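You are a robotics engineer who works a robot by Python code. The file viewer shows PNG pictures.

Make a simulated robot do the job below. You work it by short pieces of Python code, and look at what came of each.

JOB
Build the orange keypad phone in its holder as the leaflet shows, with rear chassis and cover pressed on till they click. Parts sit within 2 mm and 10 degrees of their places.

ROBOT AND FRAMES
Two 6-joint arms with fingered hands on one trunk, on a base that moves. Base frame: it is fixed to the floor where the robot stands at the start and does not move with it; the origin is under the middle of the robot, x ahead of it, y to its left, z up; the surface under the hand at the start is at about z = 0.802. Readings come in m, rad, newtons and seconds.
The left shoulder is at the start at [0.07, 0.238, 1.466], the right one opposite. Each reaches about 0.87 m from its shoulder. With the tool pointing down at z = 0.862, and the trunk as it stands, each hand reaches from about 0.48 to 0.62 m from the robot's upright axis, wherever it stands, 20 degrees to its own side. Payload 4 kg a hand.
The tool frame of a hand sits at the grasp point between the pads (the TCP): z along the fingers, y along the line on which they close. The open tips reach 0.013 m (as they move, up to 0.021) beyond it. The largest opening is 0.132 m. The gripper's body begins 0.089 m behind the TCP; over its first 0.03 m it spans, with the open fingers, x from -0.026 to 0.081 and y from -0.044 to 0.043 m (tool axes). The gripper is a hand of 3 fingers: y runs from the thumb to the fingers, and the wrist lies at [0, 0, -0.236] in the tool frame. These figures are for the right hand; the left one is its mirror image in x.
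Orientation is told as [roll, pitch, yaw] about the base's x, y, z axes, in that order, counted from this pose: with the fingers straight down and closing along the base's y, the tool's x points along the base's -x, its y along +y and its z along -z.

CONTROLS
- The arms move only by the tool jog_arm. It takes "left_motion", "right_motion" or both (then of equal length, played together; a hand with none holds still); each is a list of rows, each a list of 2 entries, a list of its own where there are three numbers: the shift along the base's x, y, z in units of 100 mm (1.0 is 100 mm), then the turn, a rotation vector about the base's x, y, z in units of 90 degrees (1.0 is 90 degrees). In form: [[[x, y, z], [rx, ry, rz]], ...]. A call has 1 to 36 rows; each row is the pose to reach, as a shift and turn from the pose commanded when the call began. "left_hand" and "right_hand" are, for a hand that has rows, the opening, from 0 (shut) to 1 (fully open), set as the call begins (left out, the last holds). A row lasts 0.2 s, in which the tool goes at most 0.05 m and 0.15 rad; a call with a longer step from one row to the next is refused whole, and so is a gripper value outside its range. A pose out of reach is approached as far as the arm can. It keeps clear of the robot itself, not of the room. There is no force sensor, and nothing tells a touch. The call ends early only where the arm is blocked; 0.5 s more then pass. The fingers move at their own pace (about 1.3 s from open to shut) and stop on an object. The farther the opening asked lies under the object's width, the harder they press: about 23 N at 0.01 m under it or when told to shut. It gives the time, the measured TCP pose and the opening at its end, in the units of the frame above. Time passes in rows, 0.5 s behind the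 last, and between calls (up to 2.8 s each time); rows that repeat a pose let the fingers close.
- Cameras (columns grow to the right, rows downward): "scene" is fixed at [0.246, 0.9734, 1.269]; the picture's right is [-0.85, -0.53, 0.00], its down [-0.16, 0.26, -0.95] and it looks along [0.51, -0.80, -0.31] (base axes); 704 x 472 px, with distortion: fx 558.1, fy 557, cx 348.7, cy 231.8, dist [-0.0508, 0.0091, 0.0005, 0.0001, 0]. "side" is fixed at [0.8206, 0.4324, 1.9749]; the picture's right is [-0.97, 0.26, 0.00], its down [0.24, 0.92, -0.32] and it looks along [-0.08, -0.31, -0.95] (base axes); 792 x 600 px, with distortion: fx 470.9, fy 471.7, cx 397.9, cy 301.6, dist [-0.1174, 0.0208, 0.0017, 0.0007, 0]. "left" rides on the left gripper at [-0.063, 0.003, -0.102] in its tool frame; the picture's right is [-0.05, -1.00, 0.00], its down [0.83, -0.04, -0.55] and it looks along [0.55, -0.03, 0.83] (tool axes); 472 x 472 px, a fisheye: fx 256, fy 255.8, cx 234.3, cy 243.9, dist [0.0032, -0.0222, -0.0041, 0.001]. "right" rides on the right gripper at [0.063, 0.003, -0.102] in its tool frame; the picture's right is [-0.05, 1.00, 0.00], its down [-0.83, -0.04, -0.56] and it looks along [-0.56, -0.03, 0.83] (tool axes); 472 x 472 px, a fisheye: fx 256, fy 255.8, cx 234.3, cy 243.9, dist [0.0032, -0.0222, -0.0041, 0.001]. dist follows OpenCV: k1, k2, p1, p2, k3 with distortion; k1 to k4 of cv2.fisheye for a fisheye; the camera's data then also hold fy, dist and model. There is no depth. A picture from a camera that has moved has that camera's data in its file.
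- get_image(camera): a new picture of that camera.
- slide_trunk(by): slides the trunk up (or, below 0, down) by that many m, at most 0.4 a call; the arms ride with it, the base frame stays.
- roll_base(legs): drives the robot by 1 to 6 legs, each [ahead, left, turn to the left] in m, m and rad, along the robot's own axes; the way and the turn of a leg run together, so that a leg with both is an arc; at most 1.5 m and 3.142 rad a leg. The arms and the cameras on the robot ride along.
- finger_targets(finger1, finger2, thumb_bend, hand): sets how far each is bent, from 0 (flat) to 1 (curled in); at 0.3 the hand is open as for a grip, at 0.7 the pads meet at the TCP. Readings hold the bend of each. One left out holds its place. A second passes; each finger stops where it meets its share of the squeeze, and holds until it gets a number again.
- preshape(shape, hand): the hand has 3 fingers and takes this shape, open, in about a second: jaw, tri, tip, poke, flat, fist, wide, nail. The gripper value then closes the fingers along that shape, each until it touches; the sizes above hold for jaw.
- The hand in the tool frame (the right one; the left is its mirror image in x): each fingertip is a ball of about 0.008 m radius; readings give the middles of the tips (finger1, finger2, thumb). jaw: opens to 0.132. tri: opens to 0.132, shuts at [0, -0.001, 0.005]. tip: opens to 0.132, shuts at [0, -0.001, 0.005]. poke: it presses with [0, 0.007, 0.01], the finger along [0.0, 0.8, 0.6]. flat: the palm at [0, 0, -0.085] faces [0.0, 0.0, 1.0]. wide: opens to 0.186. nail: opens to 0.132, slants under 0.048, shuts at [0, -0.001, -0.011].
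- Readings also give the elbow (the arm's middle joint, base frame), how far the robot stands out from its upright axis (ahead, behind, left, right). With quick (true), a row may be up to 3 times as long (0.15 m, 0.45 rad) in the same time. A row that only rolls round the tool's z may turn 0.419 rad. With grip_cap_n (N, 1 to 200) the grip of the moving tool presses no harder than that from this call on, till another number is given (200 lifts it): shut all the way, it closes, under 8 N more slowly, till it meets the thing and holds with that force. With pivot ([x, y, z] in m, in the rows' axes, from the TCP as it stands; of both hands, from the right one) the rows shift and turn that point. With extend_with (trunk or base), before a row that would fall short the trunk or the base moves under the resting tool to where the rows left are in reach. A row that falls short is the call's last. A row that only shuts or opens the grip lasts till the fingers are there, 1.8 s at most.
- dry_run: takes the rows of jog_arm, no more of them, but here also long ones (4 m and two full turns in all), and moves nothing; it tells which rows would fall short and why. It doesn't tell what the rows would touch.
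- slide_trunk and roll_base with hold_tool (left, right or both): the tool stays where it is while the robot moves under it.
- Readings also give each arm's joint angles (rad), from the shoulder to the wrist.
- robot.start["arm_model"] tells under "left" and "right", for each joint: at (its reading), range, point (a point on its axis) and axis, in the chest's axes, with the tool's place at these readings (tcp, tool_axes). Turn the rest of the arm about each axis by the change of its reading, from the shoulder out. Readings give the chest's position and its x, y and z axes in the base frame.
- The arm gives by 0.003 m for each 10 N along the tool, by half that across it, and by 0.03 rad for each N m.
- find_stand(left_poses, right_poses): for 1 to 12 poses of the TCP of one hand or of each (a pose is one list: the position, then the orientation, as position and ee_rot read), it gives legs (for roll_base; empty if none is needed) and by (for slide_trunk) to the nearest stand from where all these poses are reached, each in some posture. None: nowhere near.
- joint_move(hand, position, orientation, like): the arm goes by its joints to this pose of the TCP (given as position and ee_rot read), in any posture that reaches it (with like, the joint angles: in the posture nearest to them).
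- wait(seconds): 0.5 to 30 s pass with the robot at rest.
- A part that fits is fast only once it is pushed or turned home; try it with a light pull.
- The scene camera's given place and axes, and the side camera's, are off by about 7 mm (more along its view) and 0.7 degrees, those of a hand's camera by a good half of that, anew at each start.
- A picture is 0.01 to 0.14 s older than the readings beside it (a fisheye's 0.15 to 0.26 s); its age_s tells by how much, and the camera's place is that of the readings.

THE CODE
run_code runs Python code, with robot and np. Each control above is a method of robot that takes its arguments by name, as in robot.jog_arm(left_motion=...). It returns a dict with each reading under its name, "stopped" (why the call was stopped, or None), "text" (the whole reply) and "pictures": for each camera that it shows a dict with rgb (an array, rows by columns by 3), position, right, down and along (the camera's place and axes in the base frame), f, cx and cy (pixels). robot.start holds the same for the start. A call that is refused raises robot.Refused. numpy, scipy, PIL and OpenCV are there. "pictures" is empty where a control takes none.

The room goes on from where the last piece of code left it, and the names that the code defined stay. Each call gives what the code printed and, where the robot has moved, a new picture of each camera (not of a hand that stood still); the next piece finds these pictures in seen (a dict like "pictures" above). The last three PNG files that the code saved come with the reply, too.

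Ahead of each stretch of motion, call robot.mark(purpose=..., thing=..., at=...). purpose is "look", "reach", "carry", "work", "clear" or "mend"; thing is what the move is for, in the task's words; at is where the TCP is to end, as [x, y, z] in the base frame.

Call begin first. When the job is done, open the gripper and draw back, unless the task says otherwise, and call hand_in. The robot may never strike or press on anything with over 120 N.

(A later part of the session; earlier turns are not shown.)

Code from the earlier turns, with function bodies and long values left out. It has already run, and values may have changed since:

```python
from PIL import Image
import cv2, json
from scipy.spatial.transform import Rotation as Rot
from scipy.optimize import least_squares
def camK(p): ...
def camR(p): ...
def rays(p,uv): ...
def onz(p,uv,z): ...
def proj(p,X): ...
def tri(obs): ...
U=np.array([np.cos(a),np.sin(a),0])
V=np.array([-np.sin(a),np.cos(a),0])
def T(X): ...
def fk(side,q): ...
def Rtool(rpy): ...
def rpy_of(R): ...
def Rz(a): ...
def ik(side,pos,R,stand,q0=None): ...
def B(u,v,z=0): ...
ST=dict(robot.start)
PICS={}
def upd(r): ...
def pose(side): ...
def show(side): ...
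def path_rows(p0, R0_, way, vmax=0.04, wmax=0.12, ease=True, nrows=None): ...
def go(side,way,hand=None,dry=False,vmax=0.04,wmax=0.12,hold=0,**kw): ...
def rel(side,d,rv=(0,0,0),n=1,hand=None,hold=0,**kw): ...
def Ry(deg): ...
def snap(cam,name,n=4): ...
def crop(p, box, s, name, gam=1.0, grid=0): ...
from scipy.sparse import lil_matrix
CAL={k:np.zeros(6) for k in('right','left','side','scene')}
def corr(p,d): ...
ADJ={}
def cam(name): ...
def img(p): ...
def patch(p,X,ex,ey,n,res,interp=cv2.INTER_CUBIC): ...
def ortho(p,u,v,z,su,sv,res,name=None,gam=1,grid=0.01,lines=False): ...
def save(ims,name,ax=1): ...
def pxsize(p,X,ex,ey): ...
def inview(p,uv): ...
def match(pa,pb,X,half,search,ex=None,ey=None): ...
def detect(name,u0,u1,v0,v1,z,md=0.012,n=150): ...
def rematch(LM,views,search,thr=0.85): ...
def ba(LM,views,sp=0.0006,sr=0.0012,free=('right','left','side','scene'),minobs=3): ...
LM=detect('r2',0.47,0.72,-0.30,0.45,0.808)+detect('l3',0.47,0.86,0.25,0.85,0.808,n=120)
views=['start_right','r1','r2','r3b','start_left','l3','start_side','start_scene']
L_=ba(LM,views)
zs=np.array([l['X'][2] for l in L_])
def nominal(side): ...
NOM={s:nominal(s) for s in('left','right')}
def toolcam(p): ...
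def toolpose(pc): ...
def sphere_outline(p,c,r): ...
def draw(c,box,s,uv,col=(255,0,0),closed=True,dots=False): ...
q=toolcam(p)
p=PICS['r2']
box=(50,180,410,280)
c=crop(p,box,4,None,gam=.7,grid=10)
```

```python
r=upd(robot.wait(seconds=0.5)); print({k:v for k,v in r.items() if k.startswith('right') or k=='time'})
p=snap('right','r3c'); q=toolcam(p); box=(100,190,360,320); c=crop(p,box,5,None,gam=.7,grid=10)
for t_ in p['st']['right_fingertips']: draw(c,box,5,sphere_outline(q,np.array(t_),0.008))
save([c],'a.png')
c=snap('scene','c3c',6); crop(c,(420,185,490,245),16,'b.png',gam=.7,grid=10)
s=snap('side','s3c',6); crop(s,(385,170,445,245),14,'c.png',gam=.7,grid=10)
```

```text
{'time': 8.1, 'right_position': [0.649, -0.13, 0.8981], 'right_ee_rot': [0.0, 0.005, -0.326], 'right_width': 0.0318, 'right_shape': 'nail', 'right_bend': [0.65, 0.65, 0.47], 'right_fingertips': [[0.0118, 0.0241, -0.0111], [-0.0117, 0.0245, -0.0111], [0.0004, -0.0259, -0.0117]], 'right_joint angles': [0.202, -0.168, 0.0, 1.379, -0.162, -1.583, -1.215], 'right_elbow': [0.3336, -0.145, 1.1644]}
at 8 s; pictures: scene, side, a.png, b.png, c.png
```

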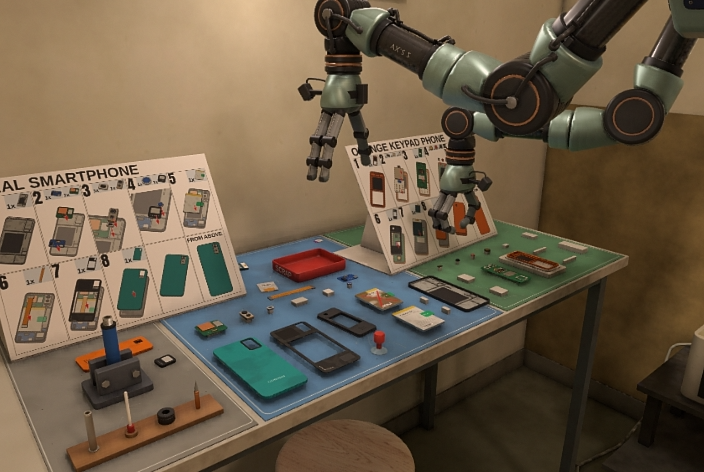

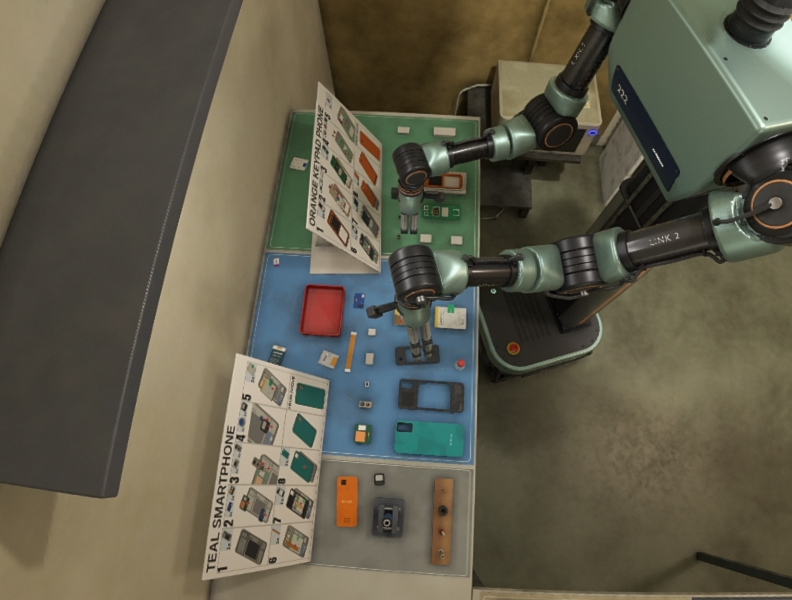

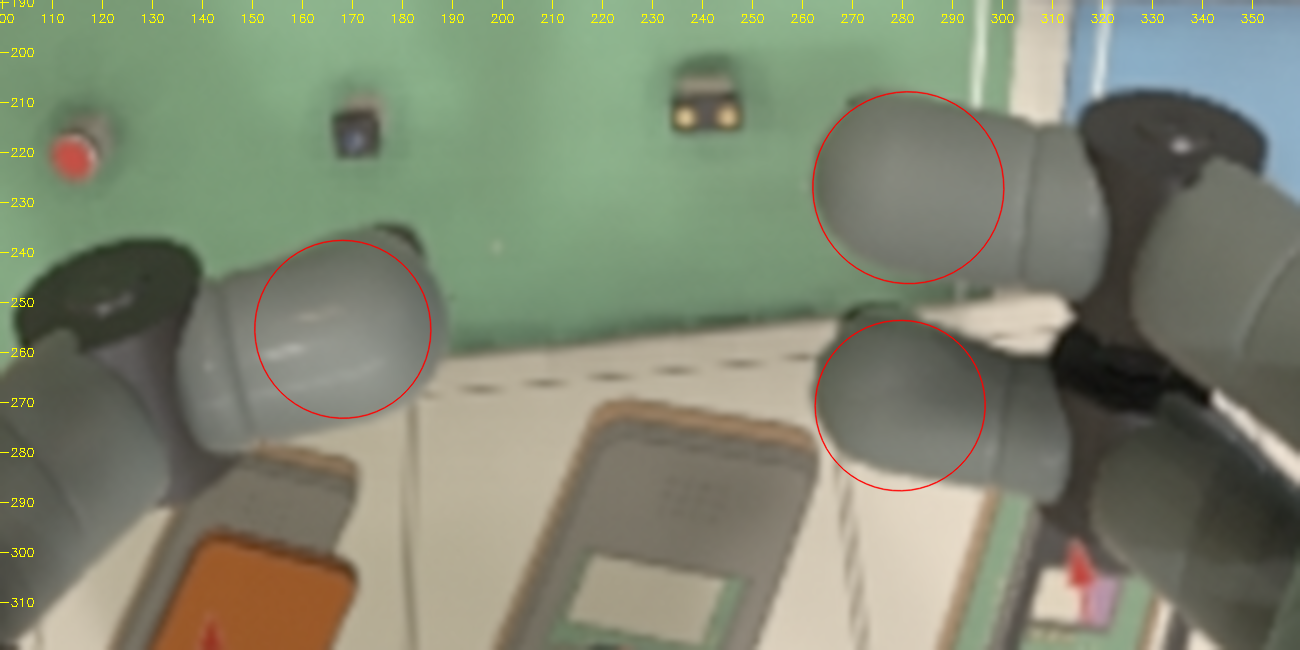

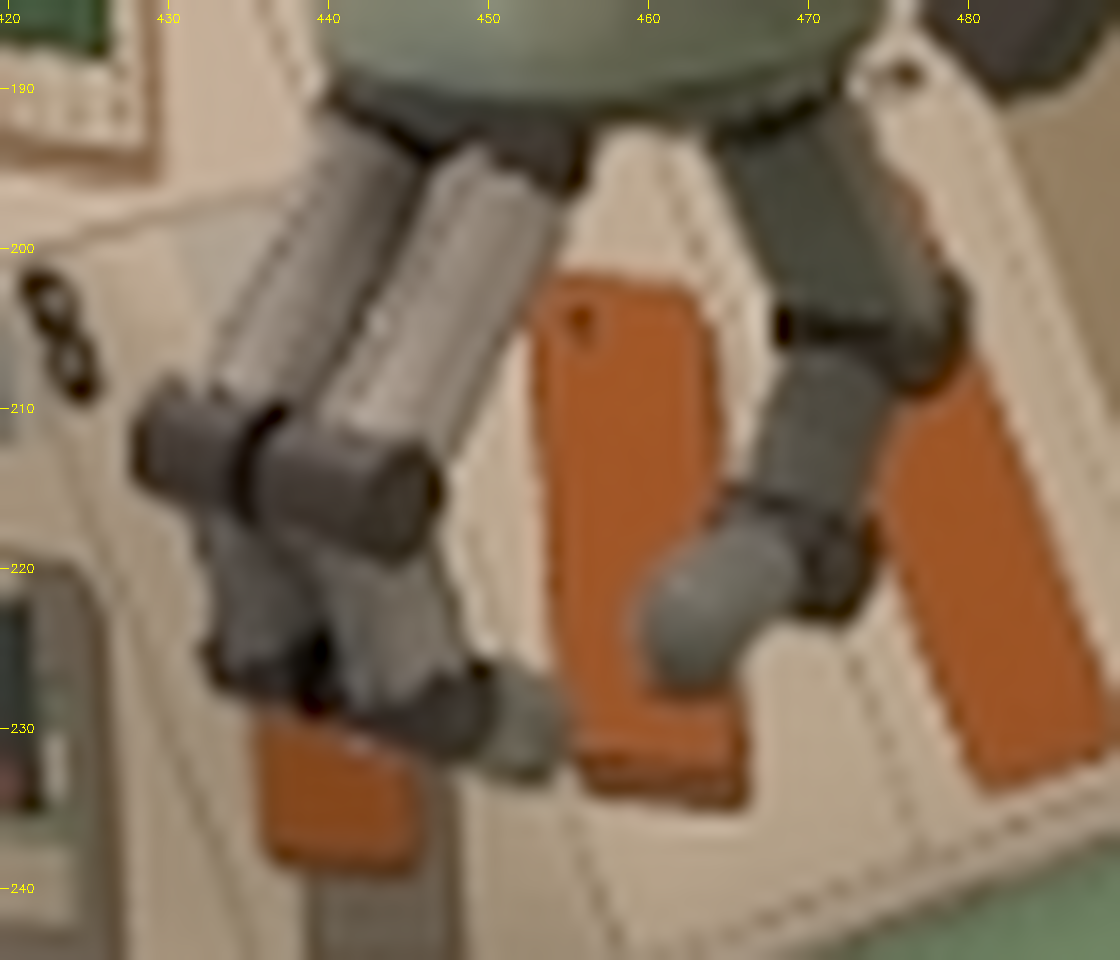

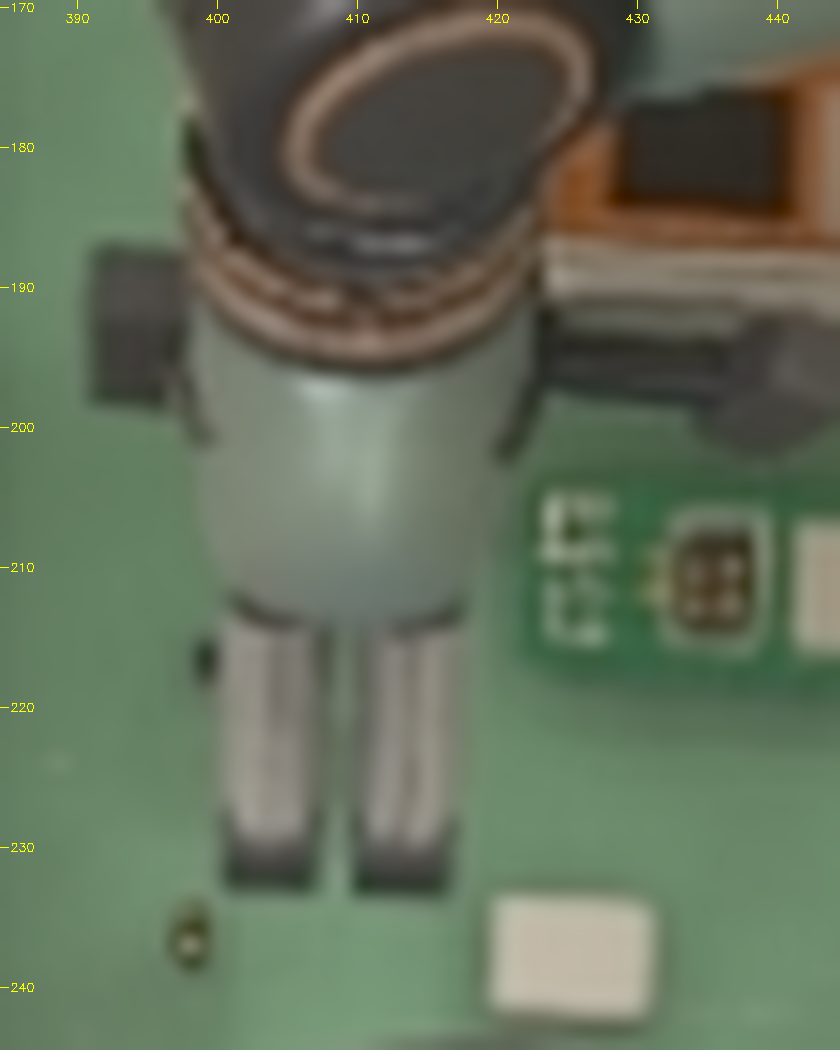

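```python
save([ortho(cam(n),0.57,-0.092,0.813,0.14,0.08,0.00017,grid=0.01,gam=.8) for n in('r1','r2','r3b')],'a.png')
save([np.concatenate([ortho(cam(n),0.685,v,0.8095,0.024,0.024,0.0001,grid=0.005,gam=.8) for v in(0.094,0.033,-0.021,-0.076)],1) for n in('r1','r2','r3b')],'b.png',0)
c=PICS['c3c']; crop(c,(475,235,575,290),14,'c.png',gam=.8,grid=10)
```

```text
at 8 s; pictures: a.png, b.png, c.png
```

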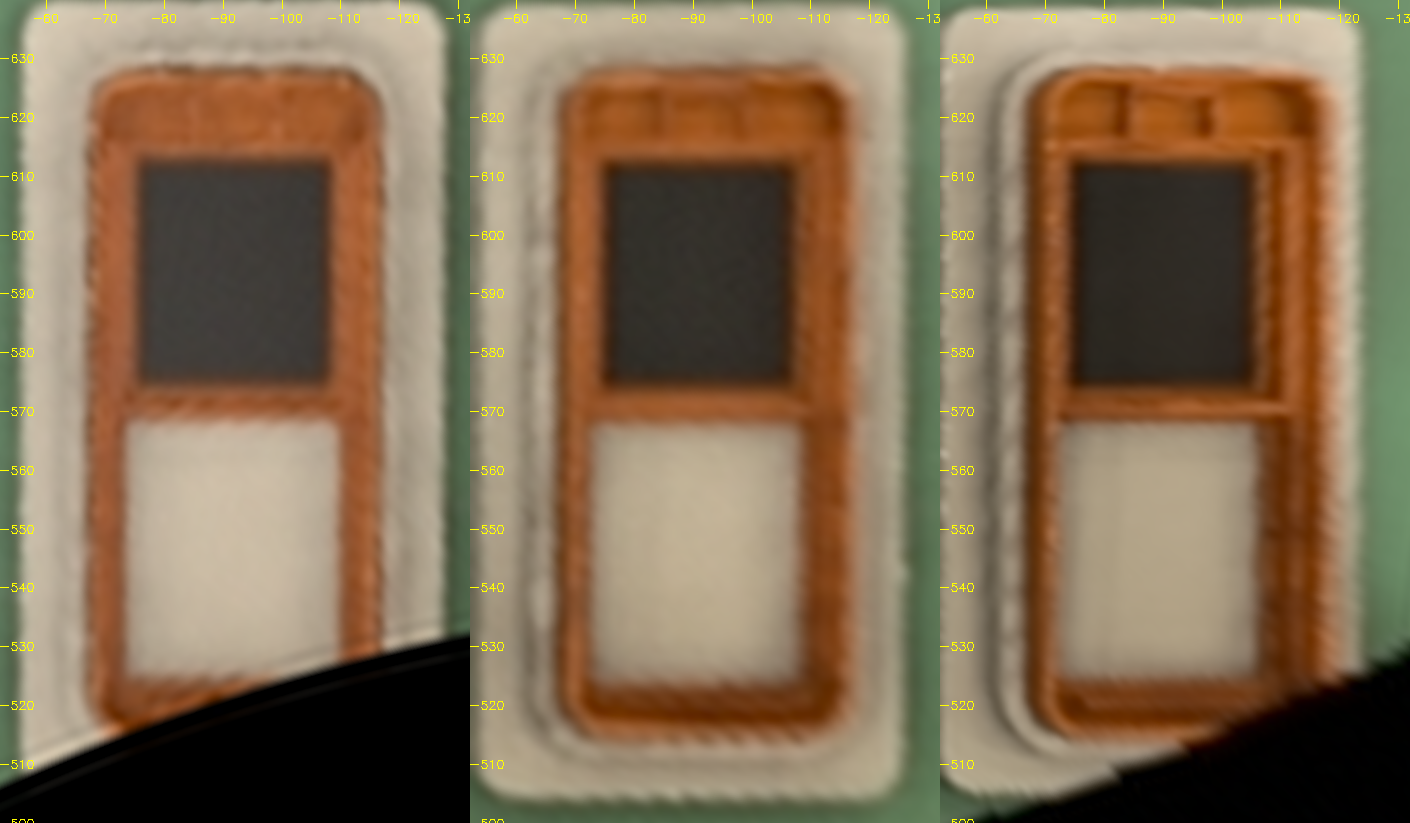

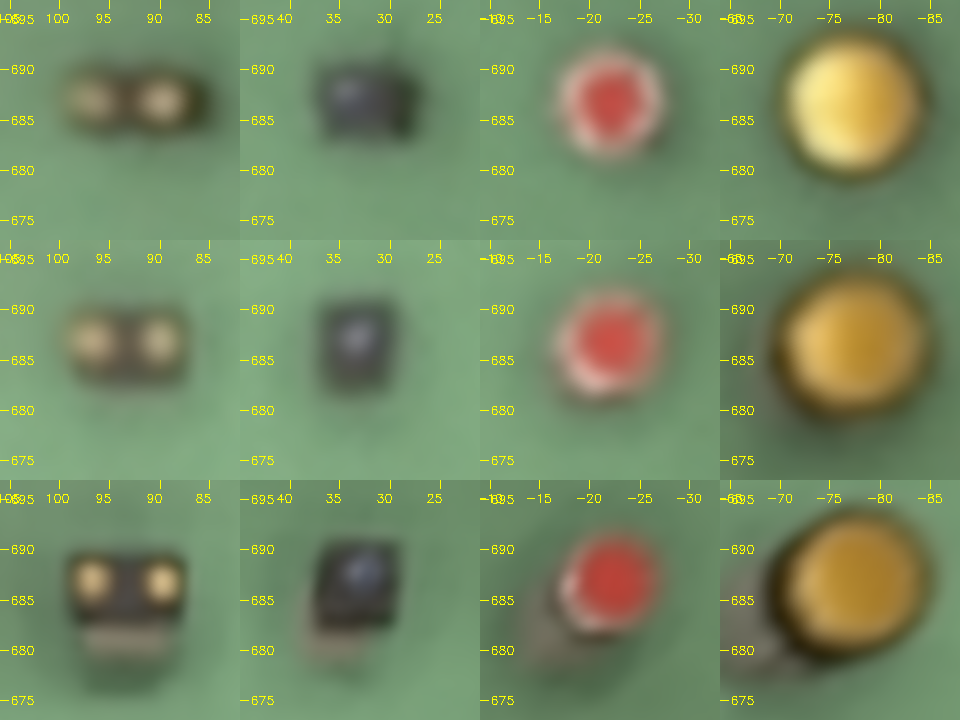

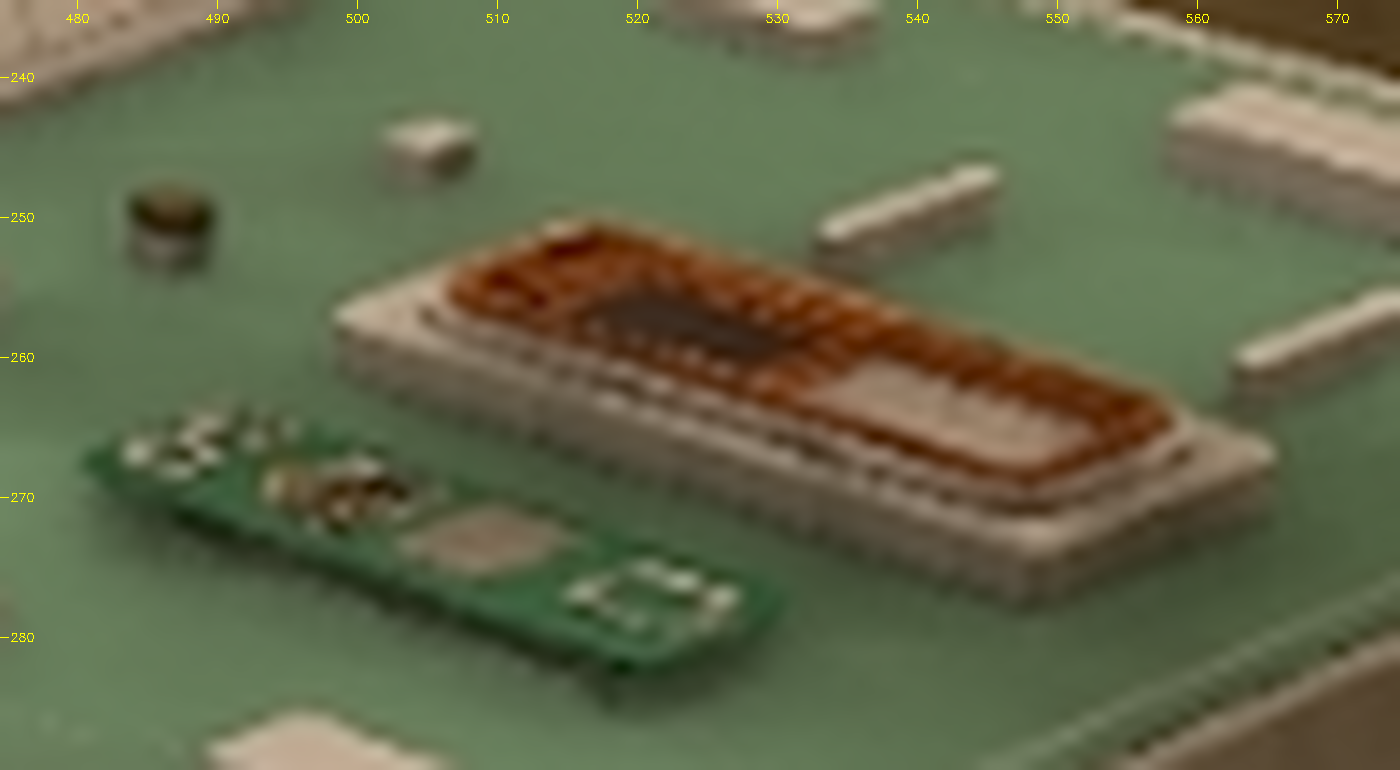

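```python
def upd(r):
    for k in list(ST):
        if 'out of reach' in k: ST.pop(k)
    for k,v in r.items():
        if k not in('pictures',): ST[k]=v
        if 'out of reach' in k or 'block' in k: print('!!',k,v)
    if r.get('stopped'): print('STOPPED:',r['stopped'])
    return r
ear=B(0.6868,0.0932,0.8093)
Rg=Ry(-25.7); tcp=ear-Rg@np.array([0.0061,0.0001,0.008])
robot.mark(purpose='reach',thing='earpiece',at=tcp.tolist())
upd(robot.preshape(shape='tip',hand='right'))
go('right',[(tcp+[0,0,0.018],Rg)],hand=0.13,vmax=0.02,wmax=0.08,hold=2)
print(ST['right_fingertips'],ST['right_bend'])
```

```text
right pos [ 0.6866 -0.1402  0.8362] T [0.6952 0.0885 0.8362] rpy [  0.   -0.2 -44.9] w 0.0162 q [0.386, -0.113, 0.0, 0.929, -0.113, -1.314, -0.719] base [0.1684, 0.0356, 0.0] chest 1.4663 t 11.6
[[0.0127, 0.0104, 0.0048], [-0.0118, 0.0108, 0.0039], [-0.0005, -0.014, 0.0023]] [0.69, 0.69, 0.65]
at 12 s; pictures: scene, right, side
```

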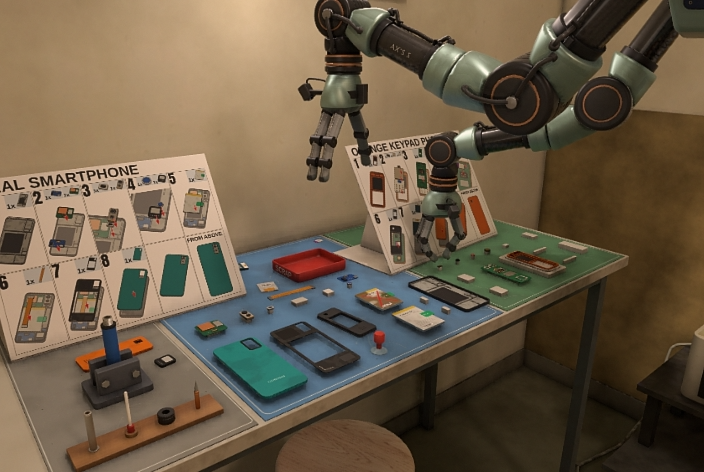

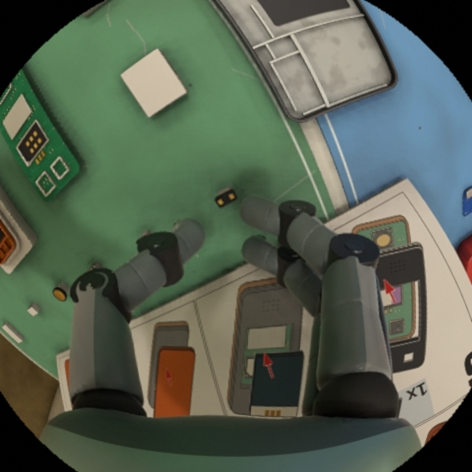

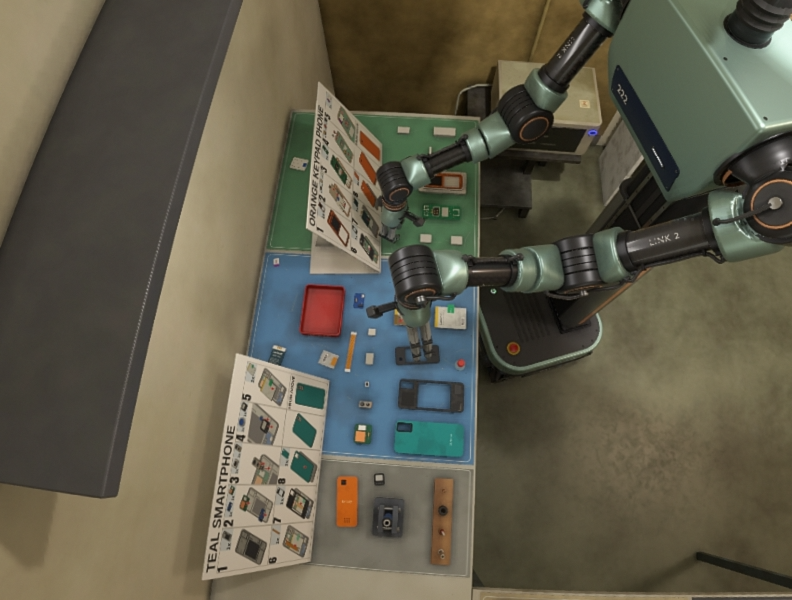

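```python
upd(robot.wait(seconds=0.5)); print(ST['right_fingertips'],ST['right_bend'],ST['right_width']); show('right')
p=snap('right','r4')
LM+=detect('r3b',0.52,0.72,-0.16,0.22,0.808,md=0.008)
for v_,z_ in((0.0932,.8093),(0.033,.81),(-0.022,.8095),(-0.077,.81)):
    X=B(0.6868,v_,z_); LM.append(dict(ref='r3b',uv=proj(cam('r3b'),X),X=X,obs={},tag='small'))
views.append('r4')
rematch(LM,views,0.004); L_=ba(LM,views)
for l in LM:
    if l.get('tag'): print(T(l['X']),list(l['obs']))
def tipsview(name,box,s,out='a.png',gam=.7,extra=None):
    p=PICS[name]; q=toolcam(p); c=crop(p,box,s,None,gam=gam,grid=10)
    for t_,r_ in zip(p['st'][p['cam']+'_fingertips'],(0.008,0.008,0.0088)): draw(c,box,s,sphere_outline(q,np.array(t_),r_))
    if extra:
        for uv in extra: draw(c,box,s,uv,(0,255,255))
    if out: save([c],out)
    return c
tipsview('r4',(150,160,310,290),8)
```

```text
[[0.0128, 0.0157, 0.0053], [-0.012, 0.0165, 0.0049], [0.0003, -0.0171, 0.0037]] [0.65, 0.65, 0.65] 0.0174
right pos [ 0.6865 -0.1403  0.8362] T [0.6951 0.0884 0.8362] rpy [  0.   -0.2 -44.9] w 0.0174 q [0.386, -0.113, 0.0, 0.929, -0.113, -1.314, -0.719] base [0.1684, 0.0356, 0.0] chest 1.4663 t 12.1
start_right 134 0.11
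r1 161 0.11
r2 195 0.1
r3b 148 0.08
start_left 137 0.13
l3 96 0.11
start_side 144 0.17
start_scene 61 0.15
r4 60 0.08
right [ 0.0015 -0.0012 -0.0022 -0.0058 -0.0021 -0.003 ]
left [ 0.0023  0.0004  0.0015 -0.0056  0.0027  0.0045]
side [ 0.0002  0.0062 -0.0051 -0.0043  0.0082 -0.004 ]
scene [ 0.01    0.0017  0.0051  0.0037 -0.0094  0.0049]
  adj start_right [ 0.0001  0.0001  0.0001 -0.0003  0.0009 -0.0002]
  adj r1 [-0.0005 -0.0004 -0.001  -0.0003  0.001  -0.0012]
  adj r2 [ 0.0009  0.001   0.0011  0.0004 -0.0003  0.0013]
  adj r3b [-0.0003 -0.0001 -0.0001 -0.0001 -0.0015  0.0005]
  adj start_left [ 0.0001  0.0003 -0.0002  0.0004  0.0005  0.    ]
  adj l3 [ 0.     -0.0002  0.0003 -0.0009 -0.0003  0.0004]
  adj r4 [-0.     -0.0006 -0.0002 -0.0003 -0.0003 -0.0006]
[0.6868 0.0932 0.8093] ['r3b', 'r2']
[0.6878 0.0303 0.8074] ['r3b', 'r2', 'start_left', 'l3', 'start_side']
[ 0.6868 -0.0242  0.8091] ['r3b', 'r2', 'start_left']
[ 0.6867 -0.0791  0.8099] ['r3b', 'r2', 'start_left', 'r4']
at 12 s; pictures: scene, side, a.png
```

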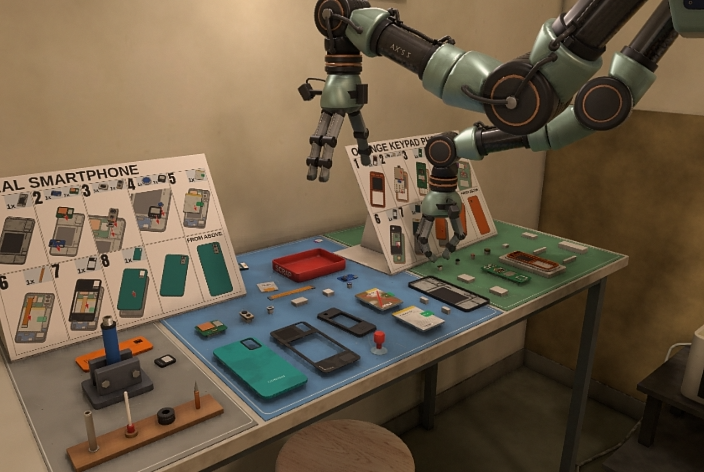

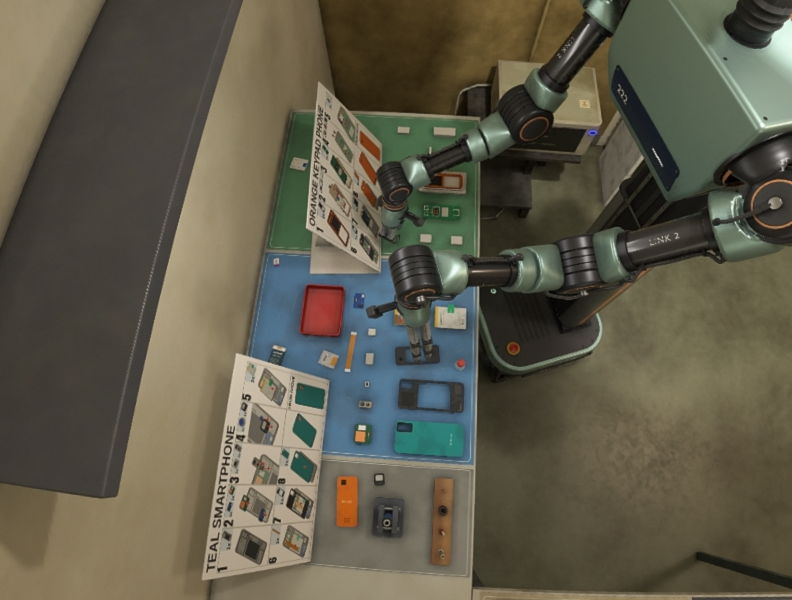

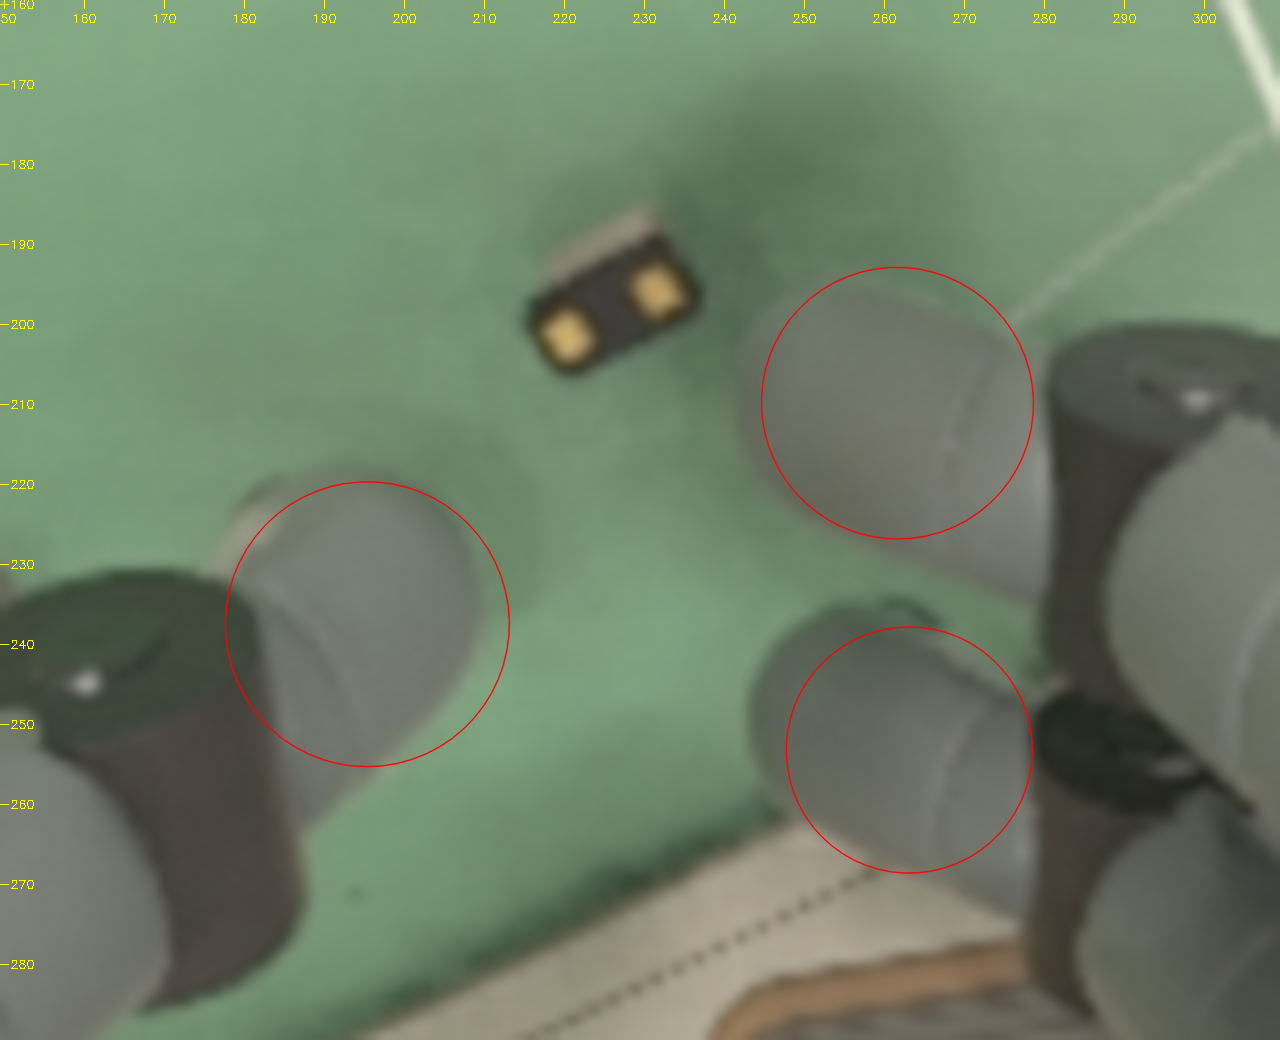

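```python
from scipy.ndimage import map_coordinates
def samp(p,uv):
    im=img(p); uv=np.array(uv)
    return np.stack([map_coordinates(im[...,k],[uv[...,1],uv[...,0]],order=3,mode='nearest') for k in range(3)],-1)
def edge_pts(p,pts,nrm,rng=4,thr=1.5):
    s=np.arange(-rng,rng+.01,0.125); G=pts[:,None,:]+s[None,:,None]*nrm[:,None,:]
    I=samp(p,G); g=np.linalg.norm(np.gradient(I,axis=1),axis=2)*8
    k=g.argmax(1); ok=(k>1)&(k<len(s)-2)&(g.max(1)>thr)
    return (pts+s[k][:,None]*nrm)[ok]
def ball_edges(name,arcs):
    p=PICS[name]; q=toolcam(p); out=[]
    for i,(a0,a1) in arcs.items():
        t_=np.array(p['st'][p['cam']+'_fingertips'][i]); o=sphere_outline(q,t_,0.0088 if i==2 else 0.008); c=proj(q,t_)
        r=np.linalg.norm(o-c,axis=1).mean(); a=np.radians(np.arange(a0,a1,4.)); n=np.c_[np.cos(a),np.sin(a)]
        out.append((name,i,t_,edge_pts(p,c+n*r,n,3.5)))
    return out
CAL['right'][:3]=[0.0033,-0.0004,-0.0018]
E=ball_edges('r3c',{0:(100,215),1:(110,200),2:(-20,70)})+ball_edges('r4',{0:(120,230),1:(130,250),2:(-100,10)})+ball_edges('r2',{0:(150,280),1:(150,240),2:(-110,-10)})+ball_edges('start_right',{0:(150,280),1:(150,240),2:(-110,-10)})
def fitballs(E,side):
    def f(x,ret=False):
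        CAL[side][:3]=x[:3]; q=toolcam(PICS[E[0][0]]); out=[]
        for j,(n,i,t_,e) in enumerate(E):
            c=t_+x[5+3*j:8+3*j]-q['position']; D=np.linalg.norm(c); d=rays(q,e)
            out.append((np.arccos(d@c/D)-np.arcsin(x[4 if i==2 else 3]/D))*256/0.4)
            if ret: print(n,i,len(e),np.std(out[-1]*.4).round(2),(x[5+3*j:8+3*j]*1e3).round(2))
        return np.r_[np.concatenate(out),x[5:]/0.0004*3,(x[3:5]-[0.008,0.0086])/0.0002*3]
    s=least_squares(f,np.r_[CAL[side][:3],0.008,0.0088,np.zeros(3*len(E))],loss='soft_l1',x_scale=1e-3); f(s.x,True); print(s.x[:5])
fitballs(E,'right')
L_=ba(LM,views,sp=0.001,free=('left','side','scene'))
def blob(p,uv,r=2.5,col=(1,1,-1)):
    im=img(p)@np.array(col,float); uv=np.array(uv,float)
    for it in range(8):
        x0,y0=np.round(uv).astype(int); k=int(r*2)+1; Y,X=np.mgrid[y0-k:y0+k+1,x0-k:x0+k+1]; I=im[Y,X]
        w=np.exp(-(((X-uv[0])**2+(Y-uv[1])**2)/(r*r))**2); lo=I[w>.3].min(); hi=I[w>.3].max(); w=w*np.maximum(I-(lo+.4*(hi-lo)),0)
        uv=np.array([(w*X).sum(),(w*Y).sum()])/w.sum()
    return uv
pads=[]
for u3,u4 in (((236.4,213),(220.3,201.5)),((244.8,212.8),(231.6,196))):
    X,e=tri([(cam('r3b'),blob(PICS['r3b'],u3,2.8)),(cam('r4'),blob(PICS['r4'],u4,4))]); pads.append(X); print(T(X),e)
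tp,tR=toolpose(cam('r4')); print('tool',T(tp),np.degrees(rpy_of(tR)),'ear in tool',tR.T@(np.mean(pads,0)-tp),tR.T@(pads[1]-pads[0]))
tipsview('r4',(150,160,310,290),8)
```

```text
r3c 0 29 0.19 [0.07 0.38 0.03]
r3c 1 23 1.04 [0.29 0.12 0.16]
r3c 2 20 0.58 [-0.67  0.52 -0.07]
r4 0 26 0.25 [-0.86  0.28 -0.07]
r4 1 30 0.55 [ 0.28 -0.56  0.1 ]
r4 2 28 0.27 [-0.01  0.07  0.  ]
r2 0 33 0.16 [-0.49 -0.01 -0.06]
r2 1 22 0.5 [-0.1  -0.08 -0.03]
r2 2 25 0.17 [ 0.23 -0.2  -0.02]
start_right 0 33 0.15 [-0.4  -0.09 -0.02]
start_right 1 23 0.48 [ 0.08 -0.    0.05]
start_right 2 25 0.25 [ 0.44 -0.48 -0.02]
[ 0.0035  0.0003 -0.0041  0.0079  0.0088]
start_right 134 0.11
r1 161 0.11
r2 195 0.1
r3b 148 0.09
start_left 137 0.13
l3 96 0.11
start_side 144 0.17
start_scene 61 0.14
r4 60 0.09
left [ 0.0021  0.0005  0.001  -0.0055  0.0027  0.0044]
side [ 0.0002  0.0063 -0.0062 -0.0043  0.0083 -0.0039]
scene [ 0.0098  0.0013  0.005   0.0033 -0.0093  0.005 ]
  adj start_right [-0.0015 -0.0004  0.0009 -0.0007  0.0015  0.0001]
  adj r1 [-0.0018 -0.0009 -0.0002 -0.0003  0.0019 -0.0004]
  adj r2 [-0.0003  0.0004  0.0022 -0.0001  0.0005  0.0018]
  adj r3b [-0.0017 -0.0007  0.001  -0.0008 -0.0008  0.0009]
  adj start_left [-0.0001  0.0004 -0.0006  0.0004  0.0005 -0.    ]
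  adj l3 [-0.0001 -0.0002 -0.0001 -0.0007 -0.0003  0.0004]
  adj r4 [-0.0015 -0.0016  0.0008 -0.0009  0.0004 -0.    ]
[0.6869 0.0882 0.8098] [array([-0.,  0.]), array([-0., -0.])]
[0.6869 0.0954 0.8104] [array([ 0. , -0.1]), array([0. , 0.2])]
tool [0.6954 0.0875 0.835 ] [ -0.0937  -0.1662 -44.7837] ear in tool [0.0096 0.0002 0.0248] [ 0.0032  0.0064 -0.0006]
at 12 s; pictures: a.png
```

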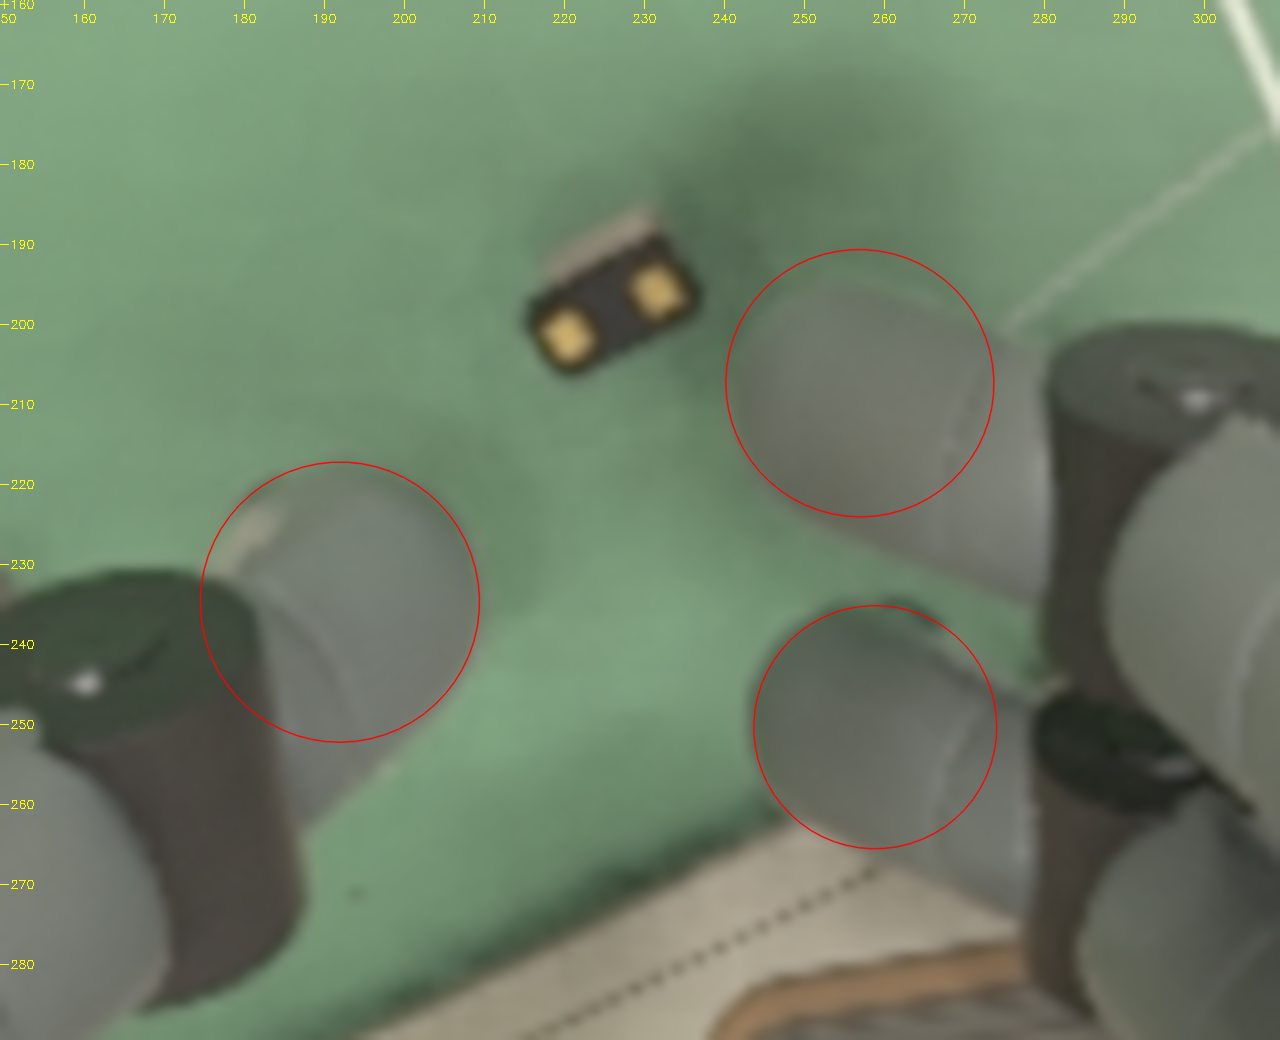

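```python
pads=[]
for v_ in (0.0882,0.0954):
    X=B(0.6869,v_,0.8098); obs=[]
    for n,r_ in (('r1',1.6),('r2',1.8),('r3b',2.8),('r4',4),('start_left',1.3)):
        obs.append((cam(n),blob(PICS[n],proj(cam(n),X),r_,(1,0.3,-.5))))
    def f(X): return np.concatenate([(proj(c_,X)-u_)*w for (c_,u_),w in zip(obs,(.5,.5,1,1,.2))])
    s=least_squares(f,X); pads.append(s.x); print(T(s.x),s.fun.round(2))
print('ear in tool',tR.T@(np.mean(pads,0)-tp))
save([np.concatenate([ortho(cam(n),0.687,0.092,z,0.018,0.02,0.00006,grid=0.002,gam=.8) for n in('r1','r2','r3b','r4')],1) for z in(0.8097,)],'b.png',0)
```

```text
[0.6869 0.0883 0.81  ] [-0.02  0.01 -0.07 -0.05  0.02  0.07 -0.01 -0.03 -0.05  0.  ]
[0.6868 0.0954 0.8105] [-0.06 -0.03 -0.04 -0.06  0.11 -0.11 -0.01  0.09  0.04 -0.01]
ear in tool [0.0097 0.0002 0.0247]
at 12 s; pictures: b.png
```

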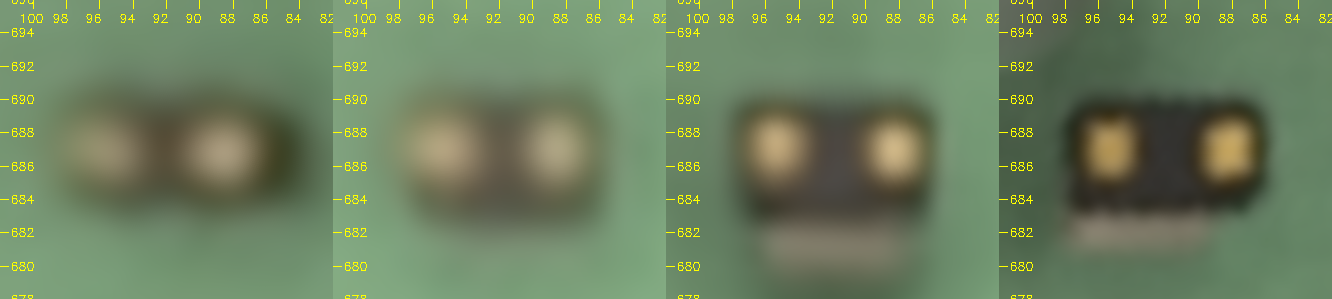

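```python
d=tR@np.array([0.00435,0.0002,0.0164])
rel('right',d,(0,0,np.radians(-0.9)),n=3,hold=1)
p=snap('right','r5')
def locate(name,LMs=None,search=0.004,thr=0.88,verbose=True,init=None):
    # pose of one hand picture from the static landmarks
    LMs=[l for l in (LMs or LM) if l.get('ok') and not l.get('gone')]
    if init is not None: ADJ[name]=ADJ[init].copy()
    for it,se in enumerate((search,0.0015)):
        pb=cam(name); X=[];uv=[]; cams={}
        for l in LMs:
            if np.dot(l['X']-pb['position'],pb['along'])<0.02: continue
            if not inview(pb,proj(pb,l['X'])): continue
            # reference: the sharpest earlier view of the landmark
            best=None
            for n in l['obs']:
                if PICS[n]['cam'] in('side','scene') or n==name: continue
                if n not in cams: cams[n]=cam(n)
                s=pxsize(cams[n],l['X'],U,V)[1]
                if best is None or s<best[0]: best=(s,n)
            if best is None: continue
            pa=cams[best[1]]; Xr=onz(pa,l['obs'][best[1]],l['X'][2])
            s=max(pxsize(pb,Xr,U,V)[1],best[0]); m=match(pa,pb,Xr,max(0.006,4.5*s),se)
            if m and m[1]>thr: X.append(l['X']); uv.append(m[0])
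        X=np.array(X); uv=np.array(uv); p0=corr(PICS[name],CAL[PICS[name]['cam']])
        if len(X)<4: print('few landmarks',len(X)); return None
        def f(x): return np.r_[(proj(corr(p0,x),X)-uv).ravel()/0.25,x/np.r_[[0.003]*3,[0.003]*3]]
        s=least_squares(f,ADJ.get(name,np.zeros(6)),loss='soft_l1',x_scale=1e-3); ADJ[name]=s.x
    e=np.linalg.norm(s.fun[:-6].reshape(-1,2),axis=1)*.25
    tp,tR=toolpose(cam(name))
    if verbose: print(name,'n',len(X),'med',np.median(e).round(2),'adj',s.x,'tool T',T(tp),'rpy',np.degrees(rpy_of(tR)).round(2))
    return tp,tR
tp,tR=locate('r5',init='r4'); earT=B(0.6869,0.0919,0.8100); print('ear in tool',tR.T@(earT-tp),ST['right_fingertips'])
tipsview('r5',(150,160,310,290),8)
```

```text
right pos [ 0.6831 -0.1355  0.8202] T [0.6903 0.0919 0.8202] rpy [  0.3  -0.1 -46. ] w 0.0174 q [0.398, -0.115, 0.0, 0.853, -0.112, -1.246, -0.693] base [0.1684, 0.0356, 0.0] chest 1.4663 t 13.2
r5 n 53 med 0.15 adj [ 0.0005 -0.0001  0.0013 -0.0008  0.0007  0.0098] tool T [0.6917 0.0903 0.8191] rpy [ -0.03  -0.13 -45.4 ]
ear in tool [ 0.005  -0.0007  0.0091] [[0.0128, 0.0157, 0.0053], [-0.012, 0.0165, 0.0049], [0.0003, -0.0171, 0.0037]]
at 13 s; pictures: scene, right, side, a.png
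```

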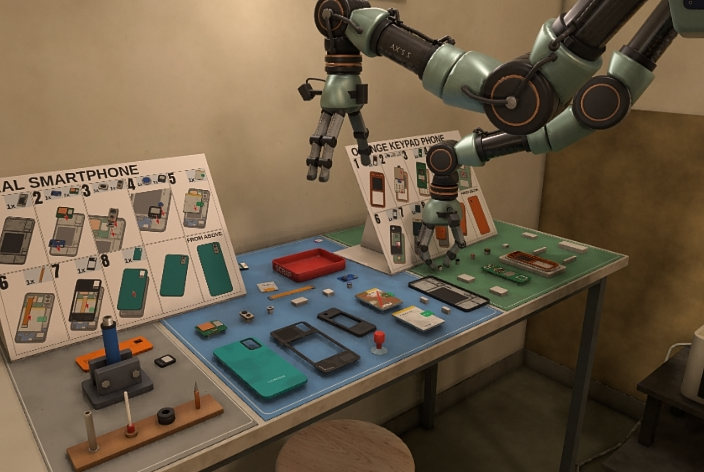

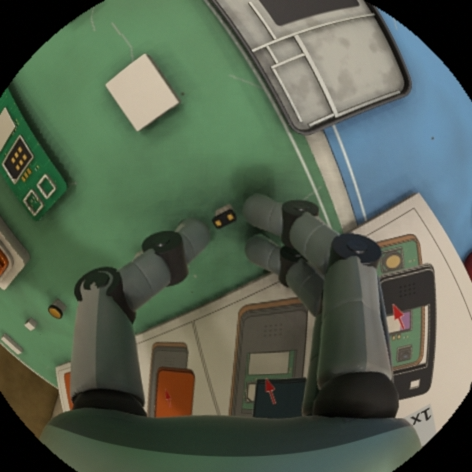

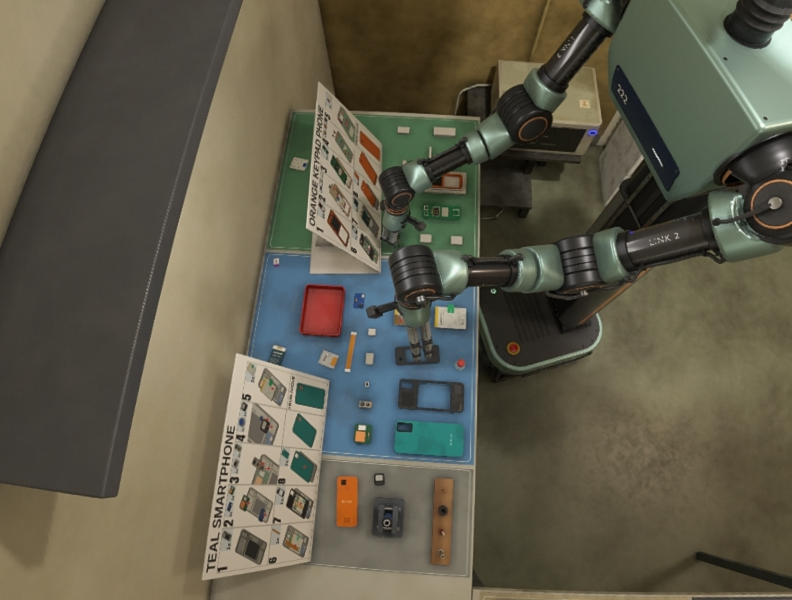

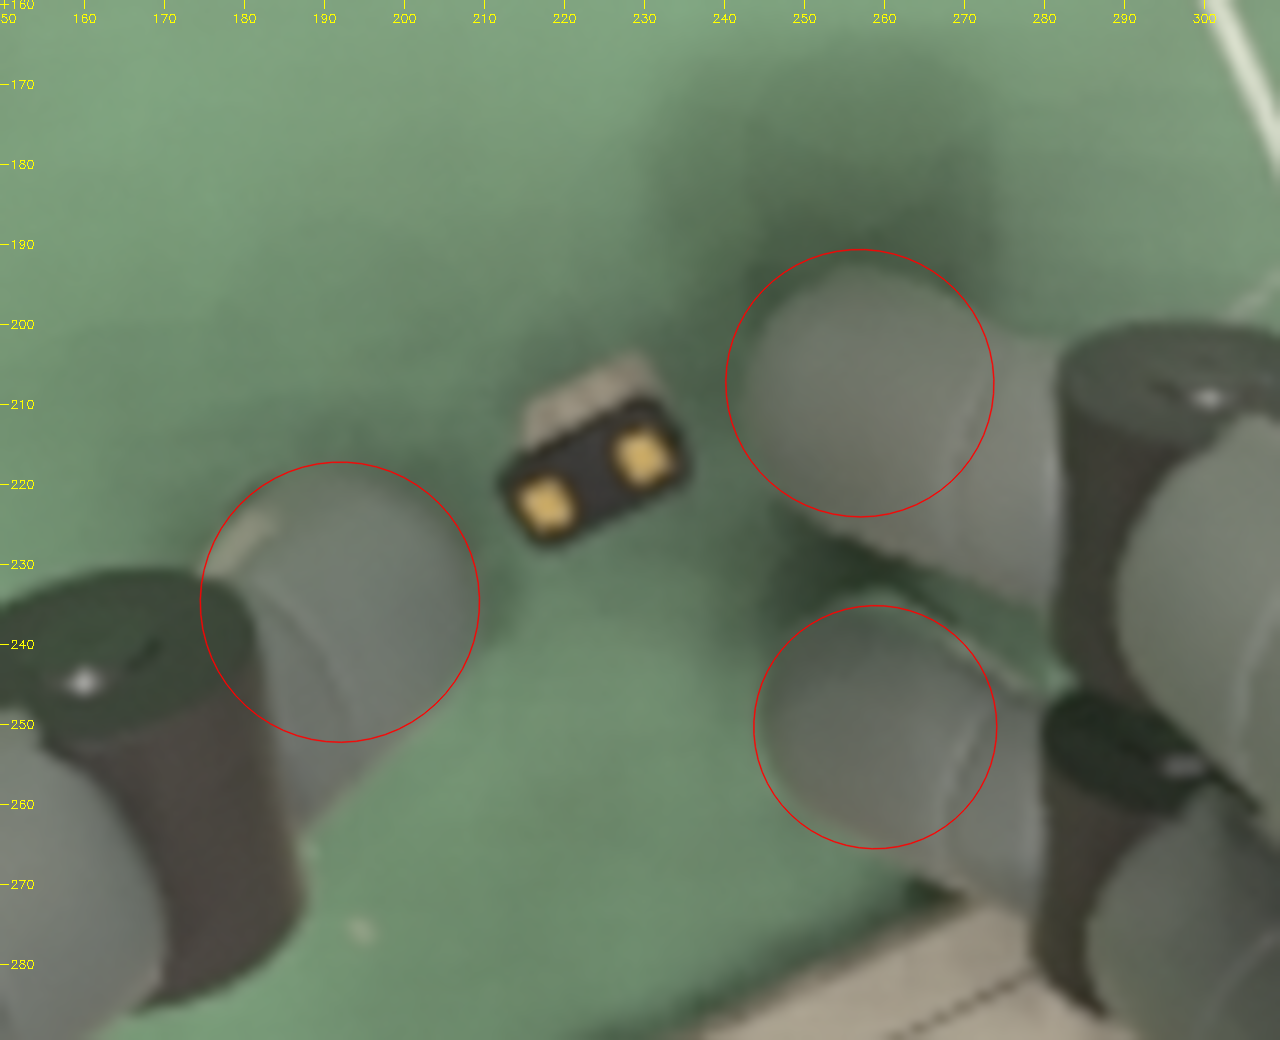

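```python
rel('right',tR@np.array([-0.0003,-0.0006,0.0008]),n=1,hold=1)
r=rel('right',[0,0,0],hand=0.0,grip_cap_n=2)
print(ST['right_fingertips'],ST['right_bend'])
p=snap('right','r6'); tp,tR=locate('r6',init='r5'); print('ear in tool',tR.T@(earT-tp))
tipsview('r6',(150,160,310,290),8)
```

```text
right pos [ 0.6833 -0.1371  0.8209] T [0.691  0.0904 0.8209] rpy [  0.3  -0.2 -45.8] w 0.0174 q [0.4, -0.115, 0.0, 0.85, -0.112, -1.244, -0.693] base [0.1684, 0.0356, 0.0] chest 1.4663 t 13.7
right pos [ 0.6834 -0.1372  0.821 ] T [0.6912 0.0904 0.821 ] rpy [  0.3  -0.2 -45.8] w 0.004 q [0.4, -0.113, 0.0, 0.85, -0.11, -1.244, -0.695] base [0.1684, 0.0356, 0.0] chest 1.4663 t 14.8
[[0.0114, 0.0104, 0.0058], [-0.0124, 0.0066, 0.0054], [0.0004, -0.0117, 0.0046]] [0.69, 0.71, 0.68]
r6 n 52 med 0.14 adj [-0.0013 -0.0006  0.0017 -0.0005  0.0004  0.002 ] tool T [0.6913 0.0894 0.8182] rpy [  0.24  -0.1  -45.75]
ear in tool [0.0051 0.0001 0.0082]
at 15 s; pictures: scene, right, side, a.png
```

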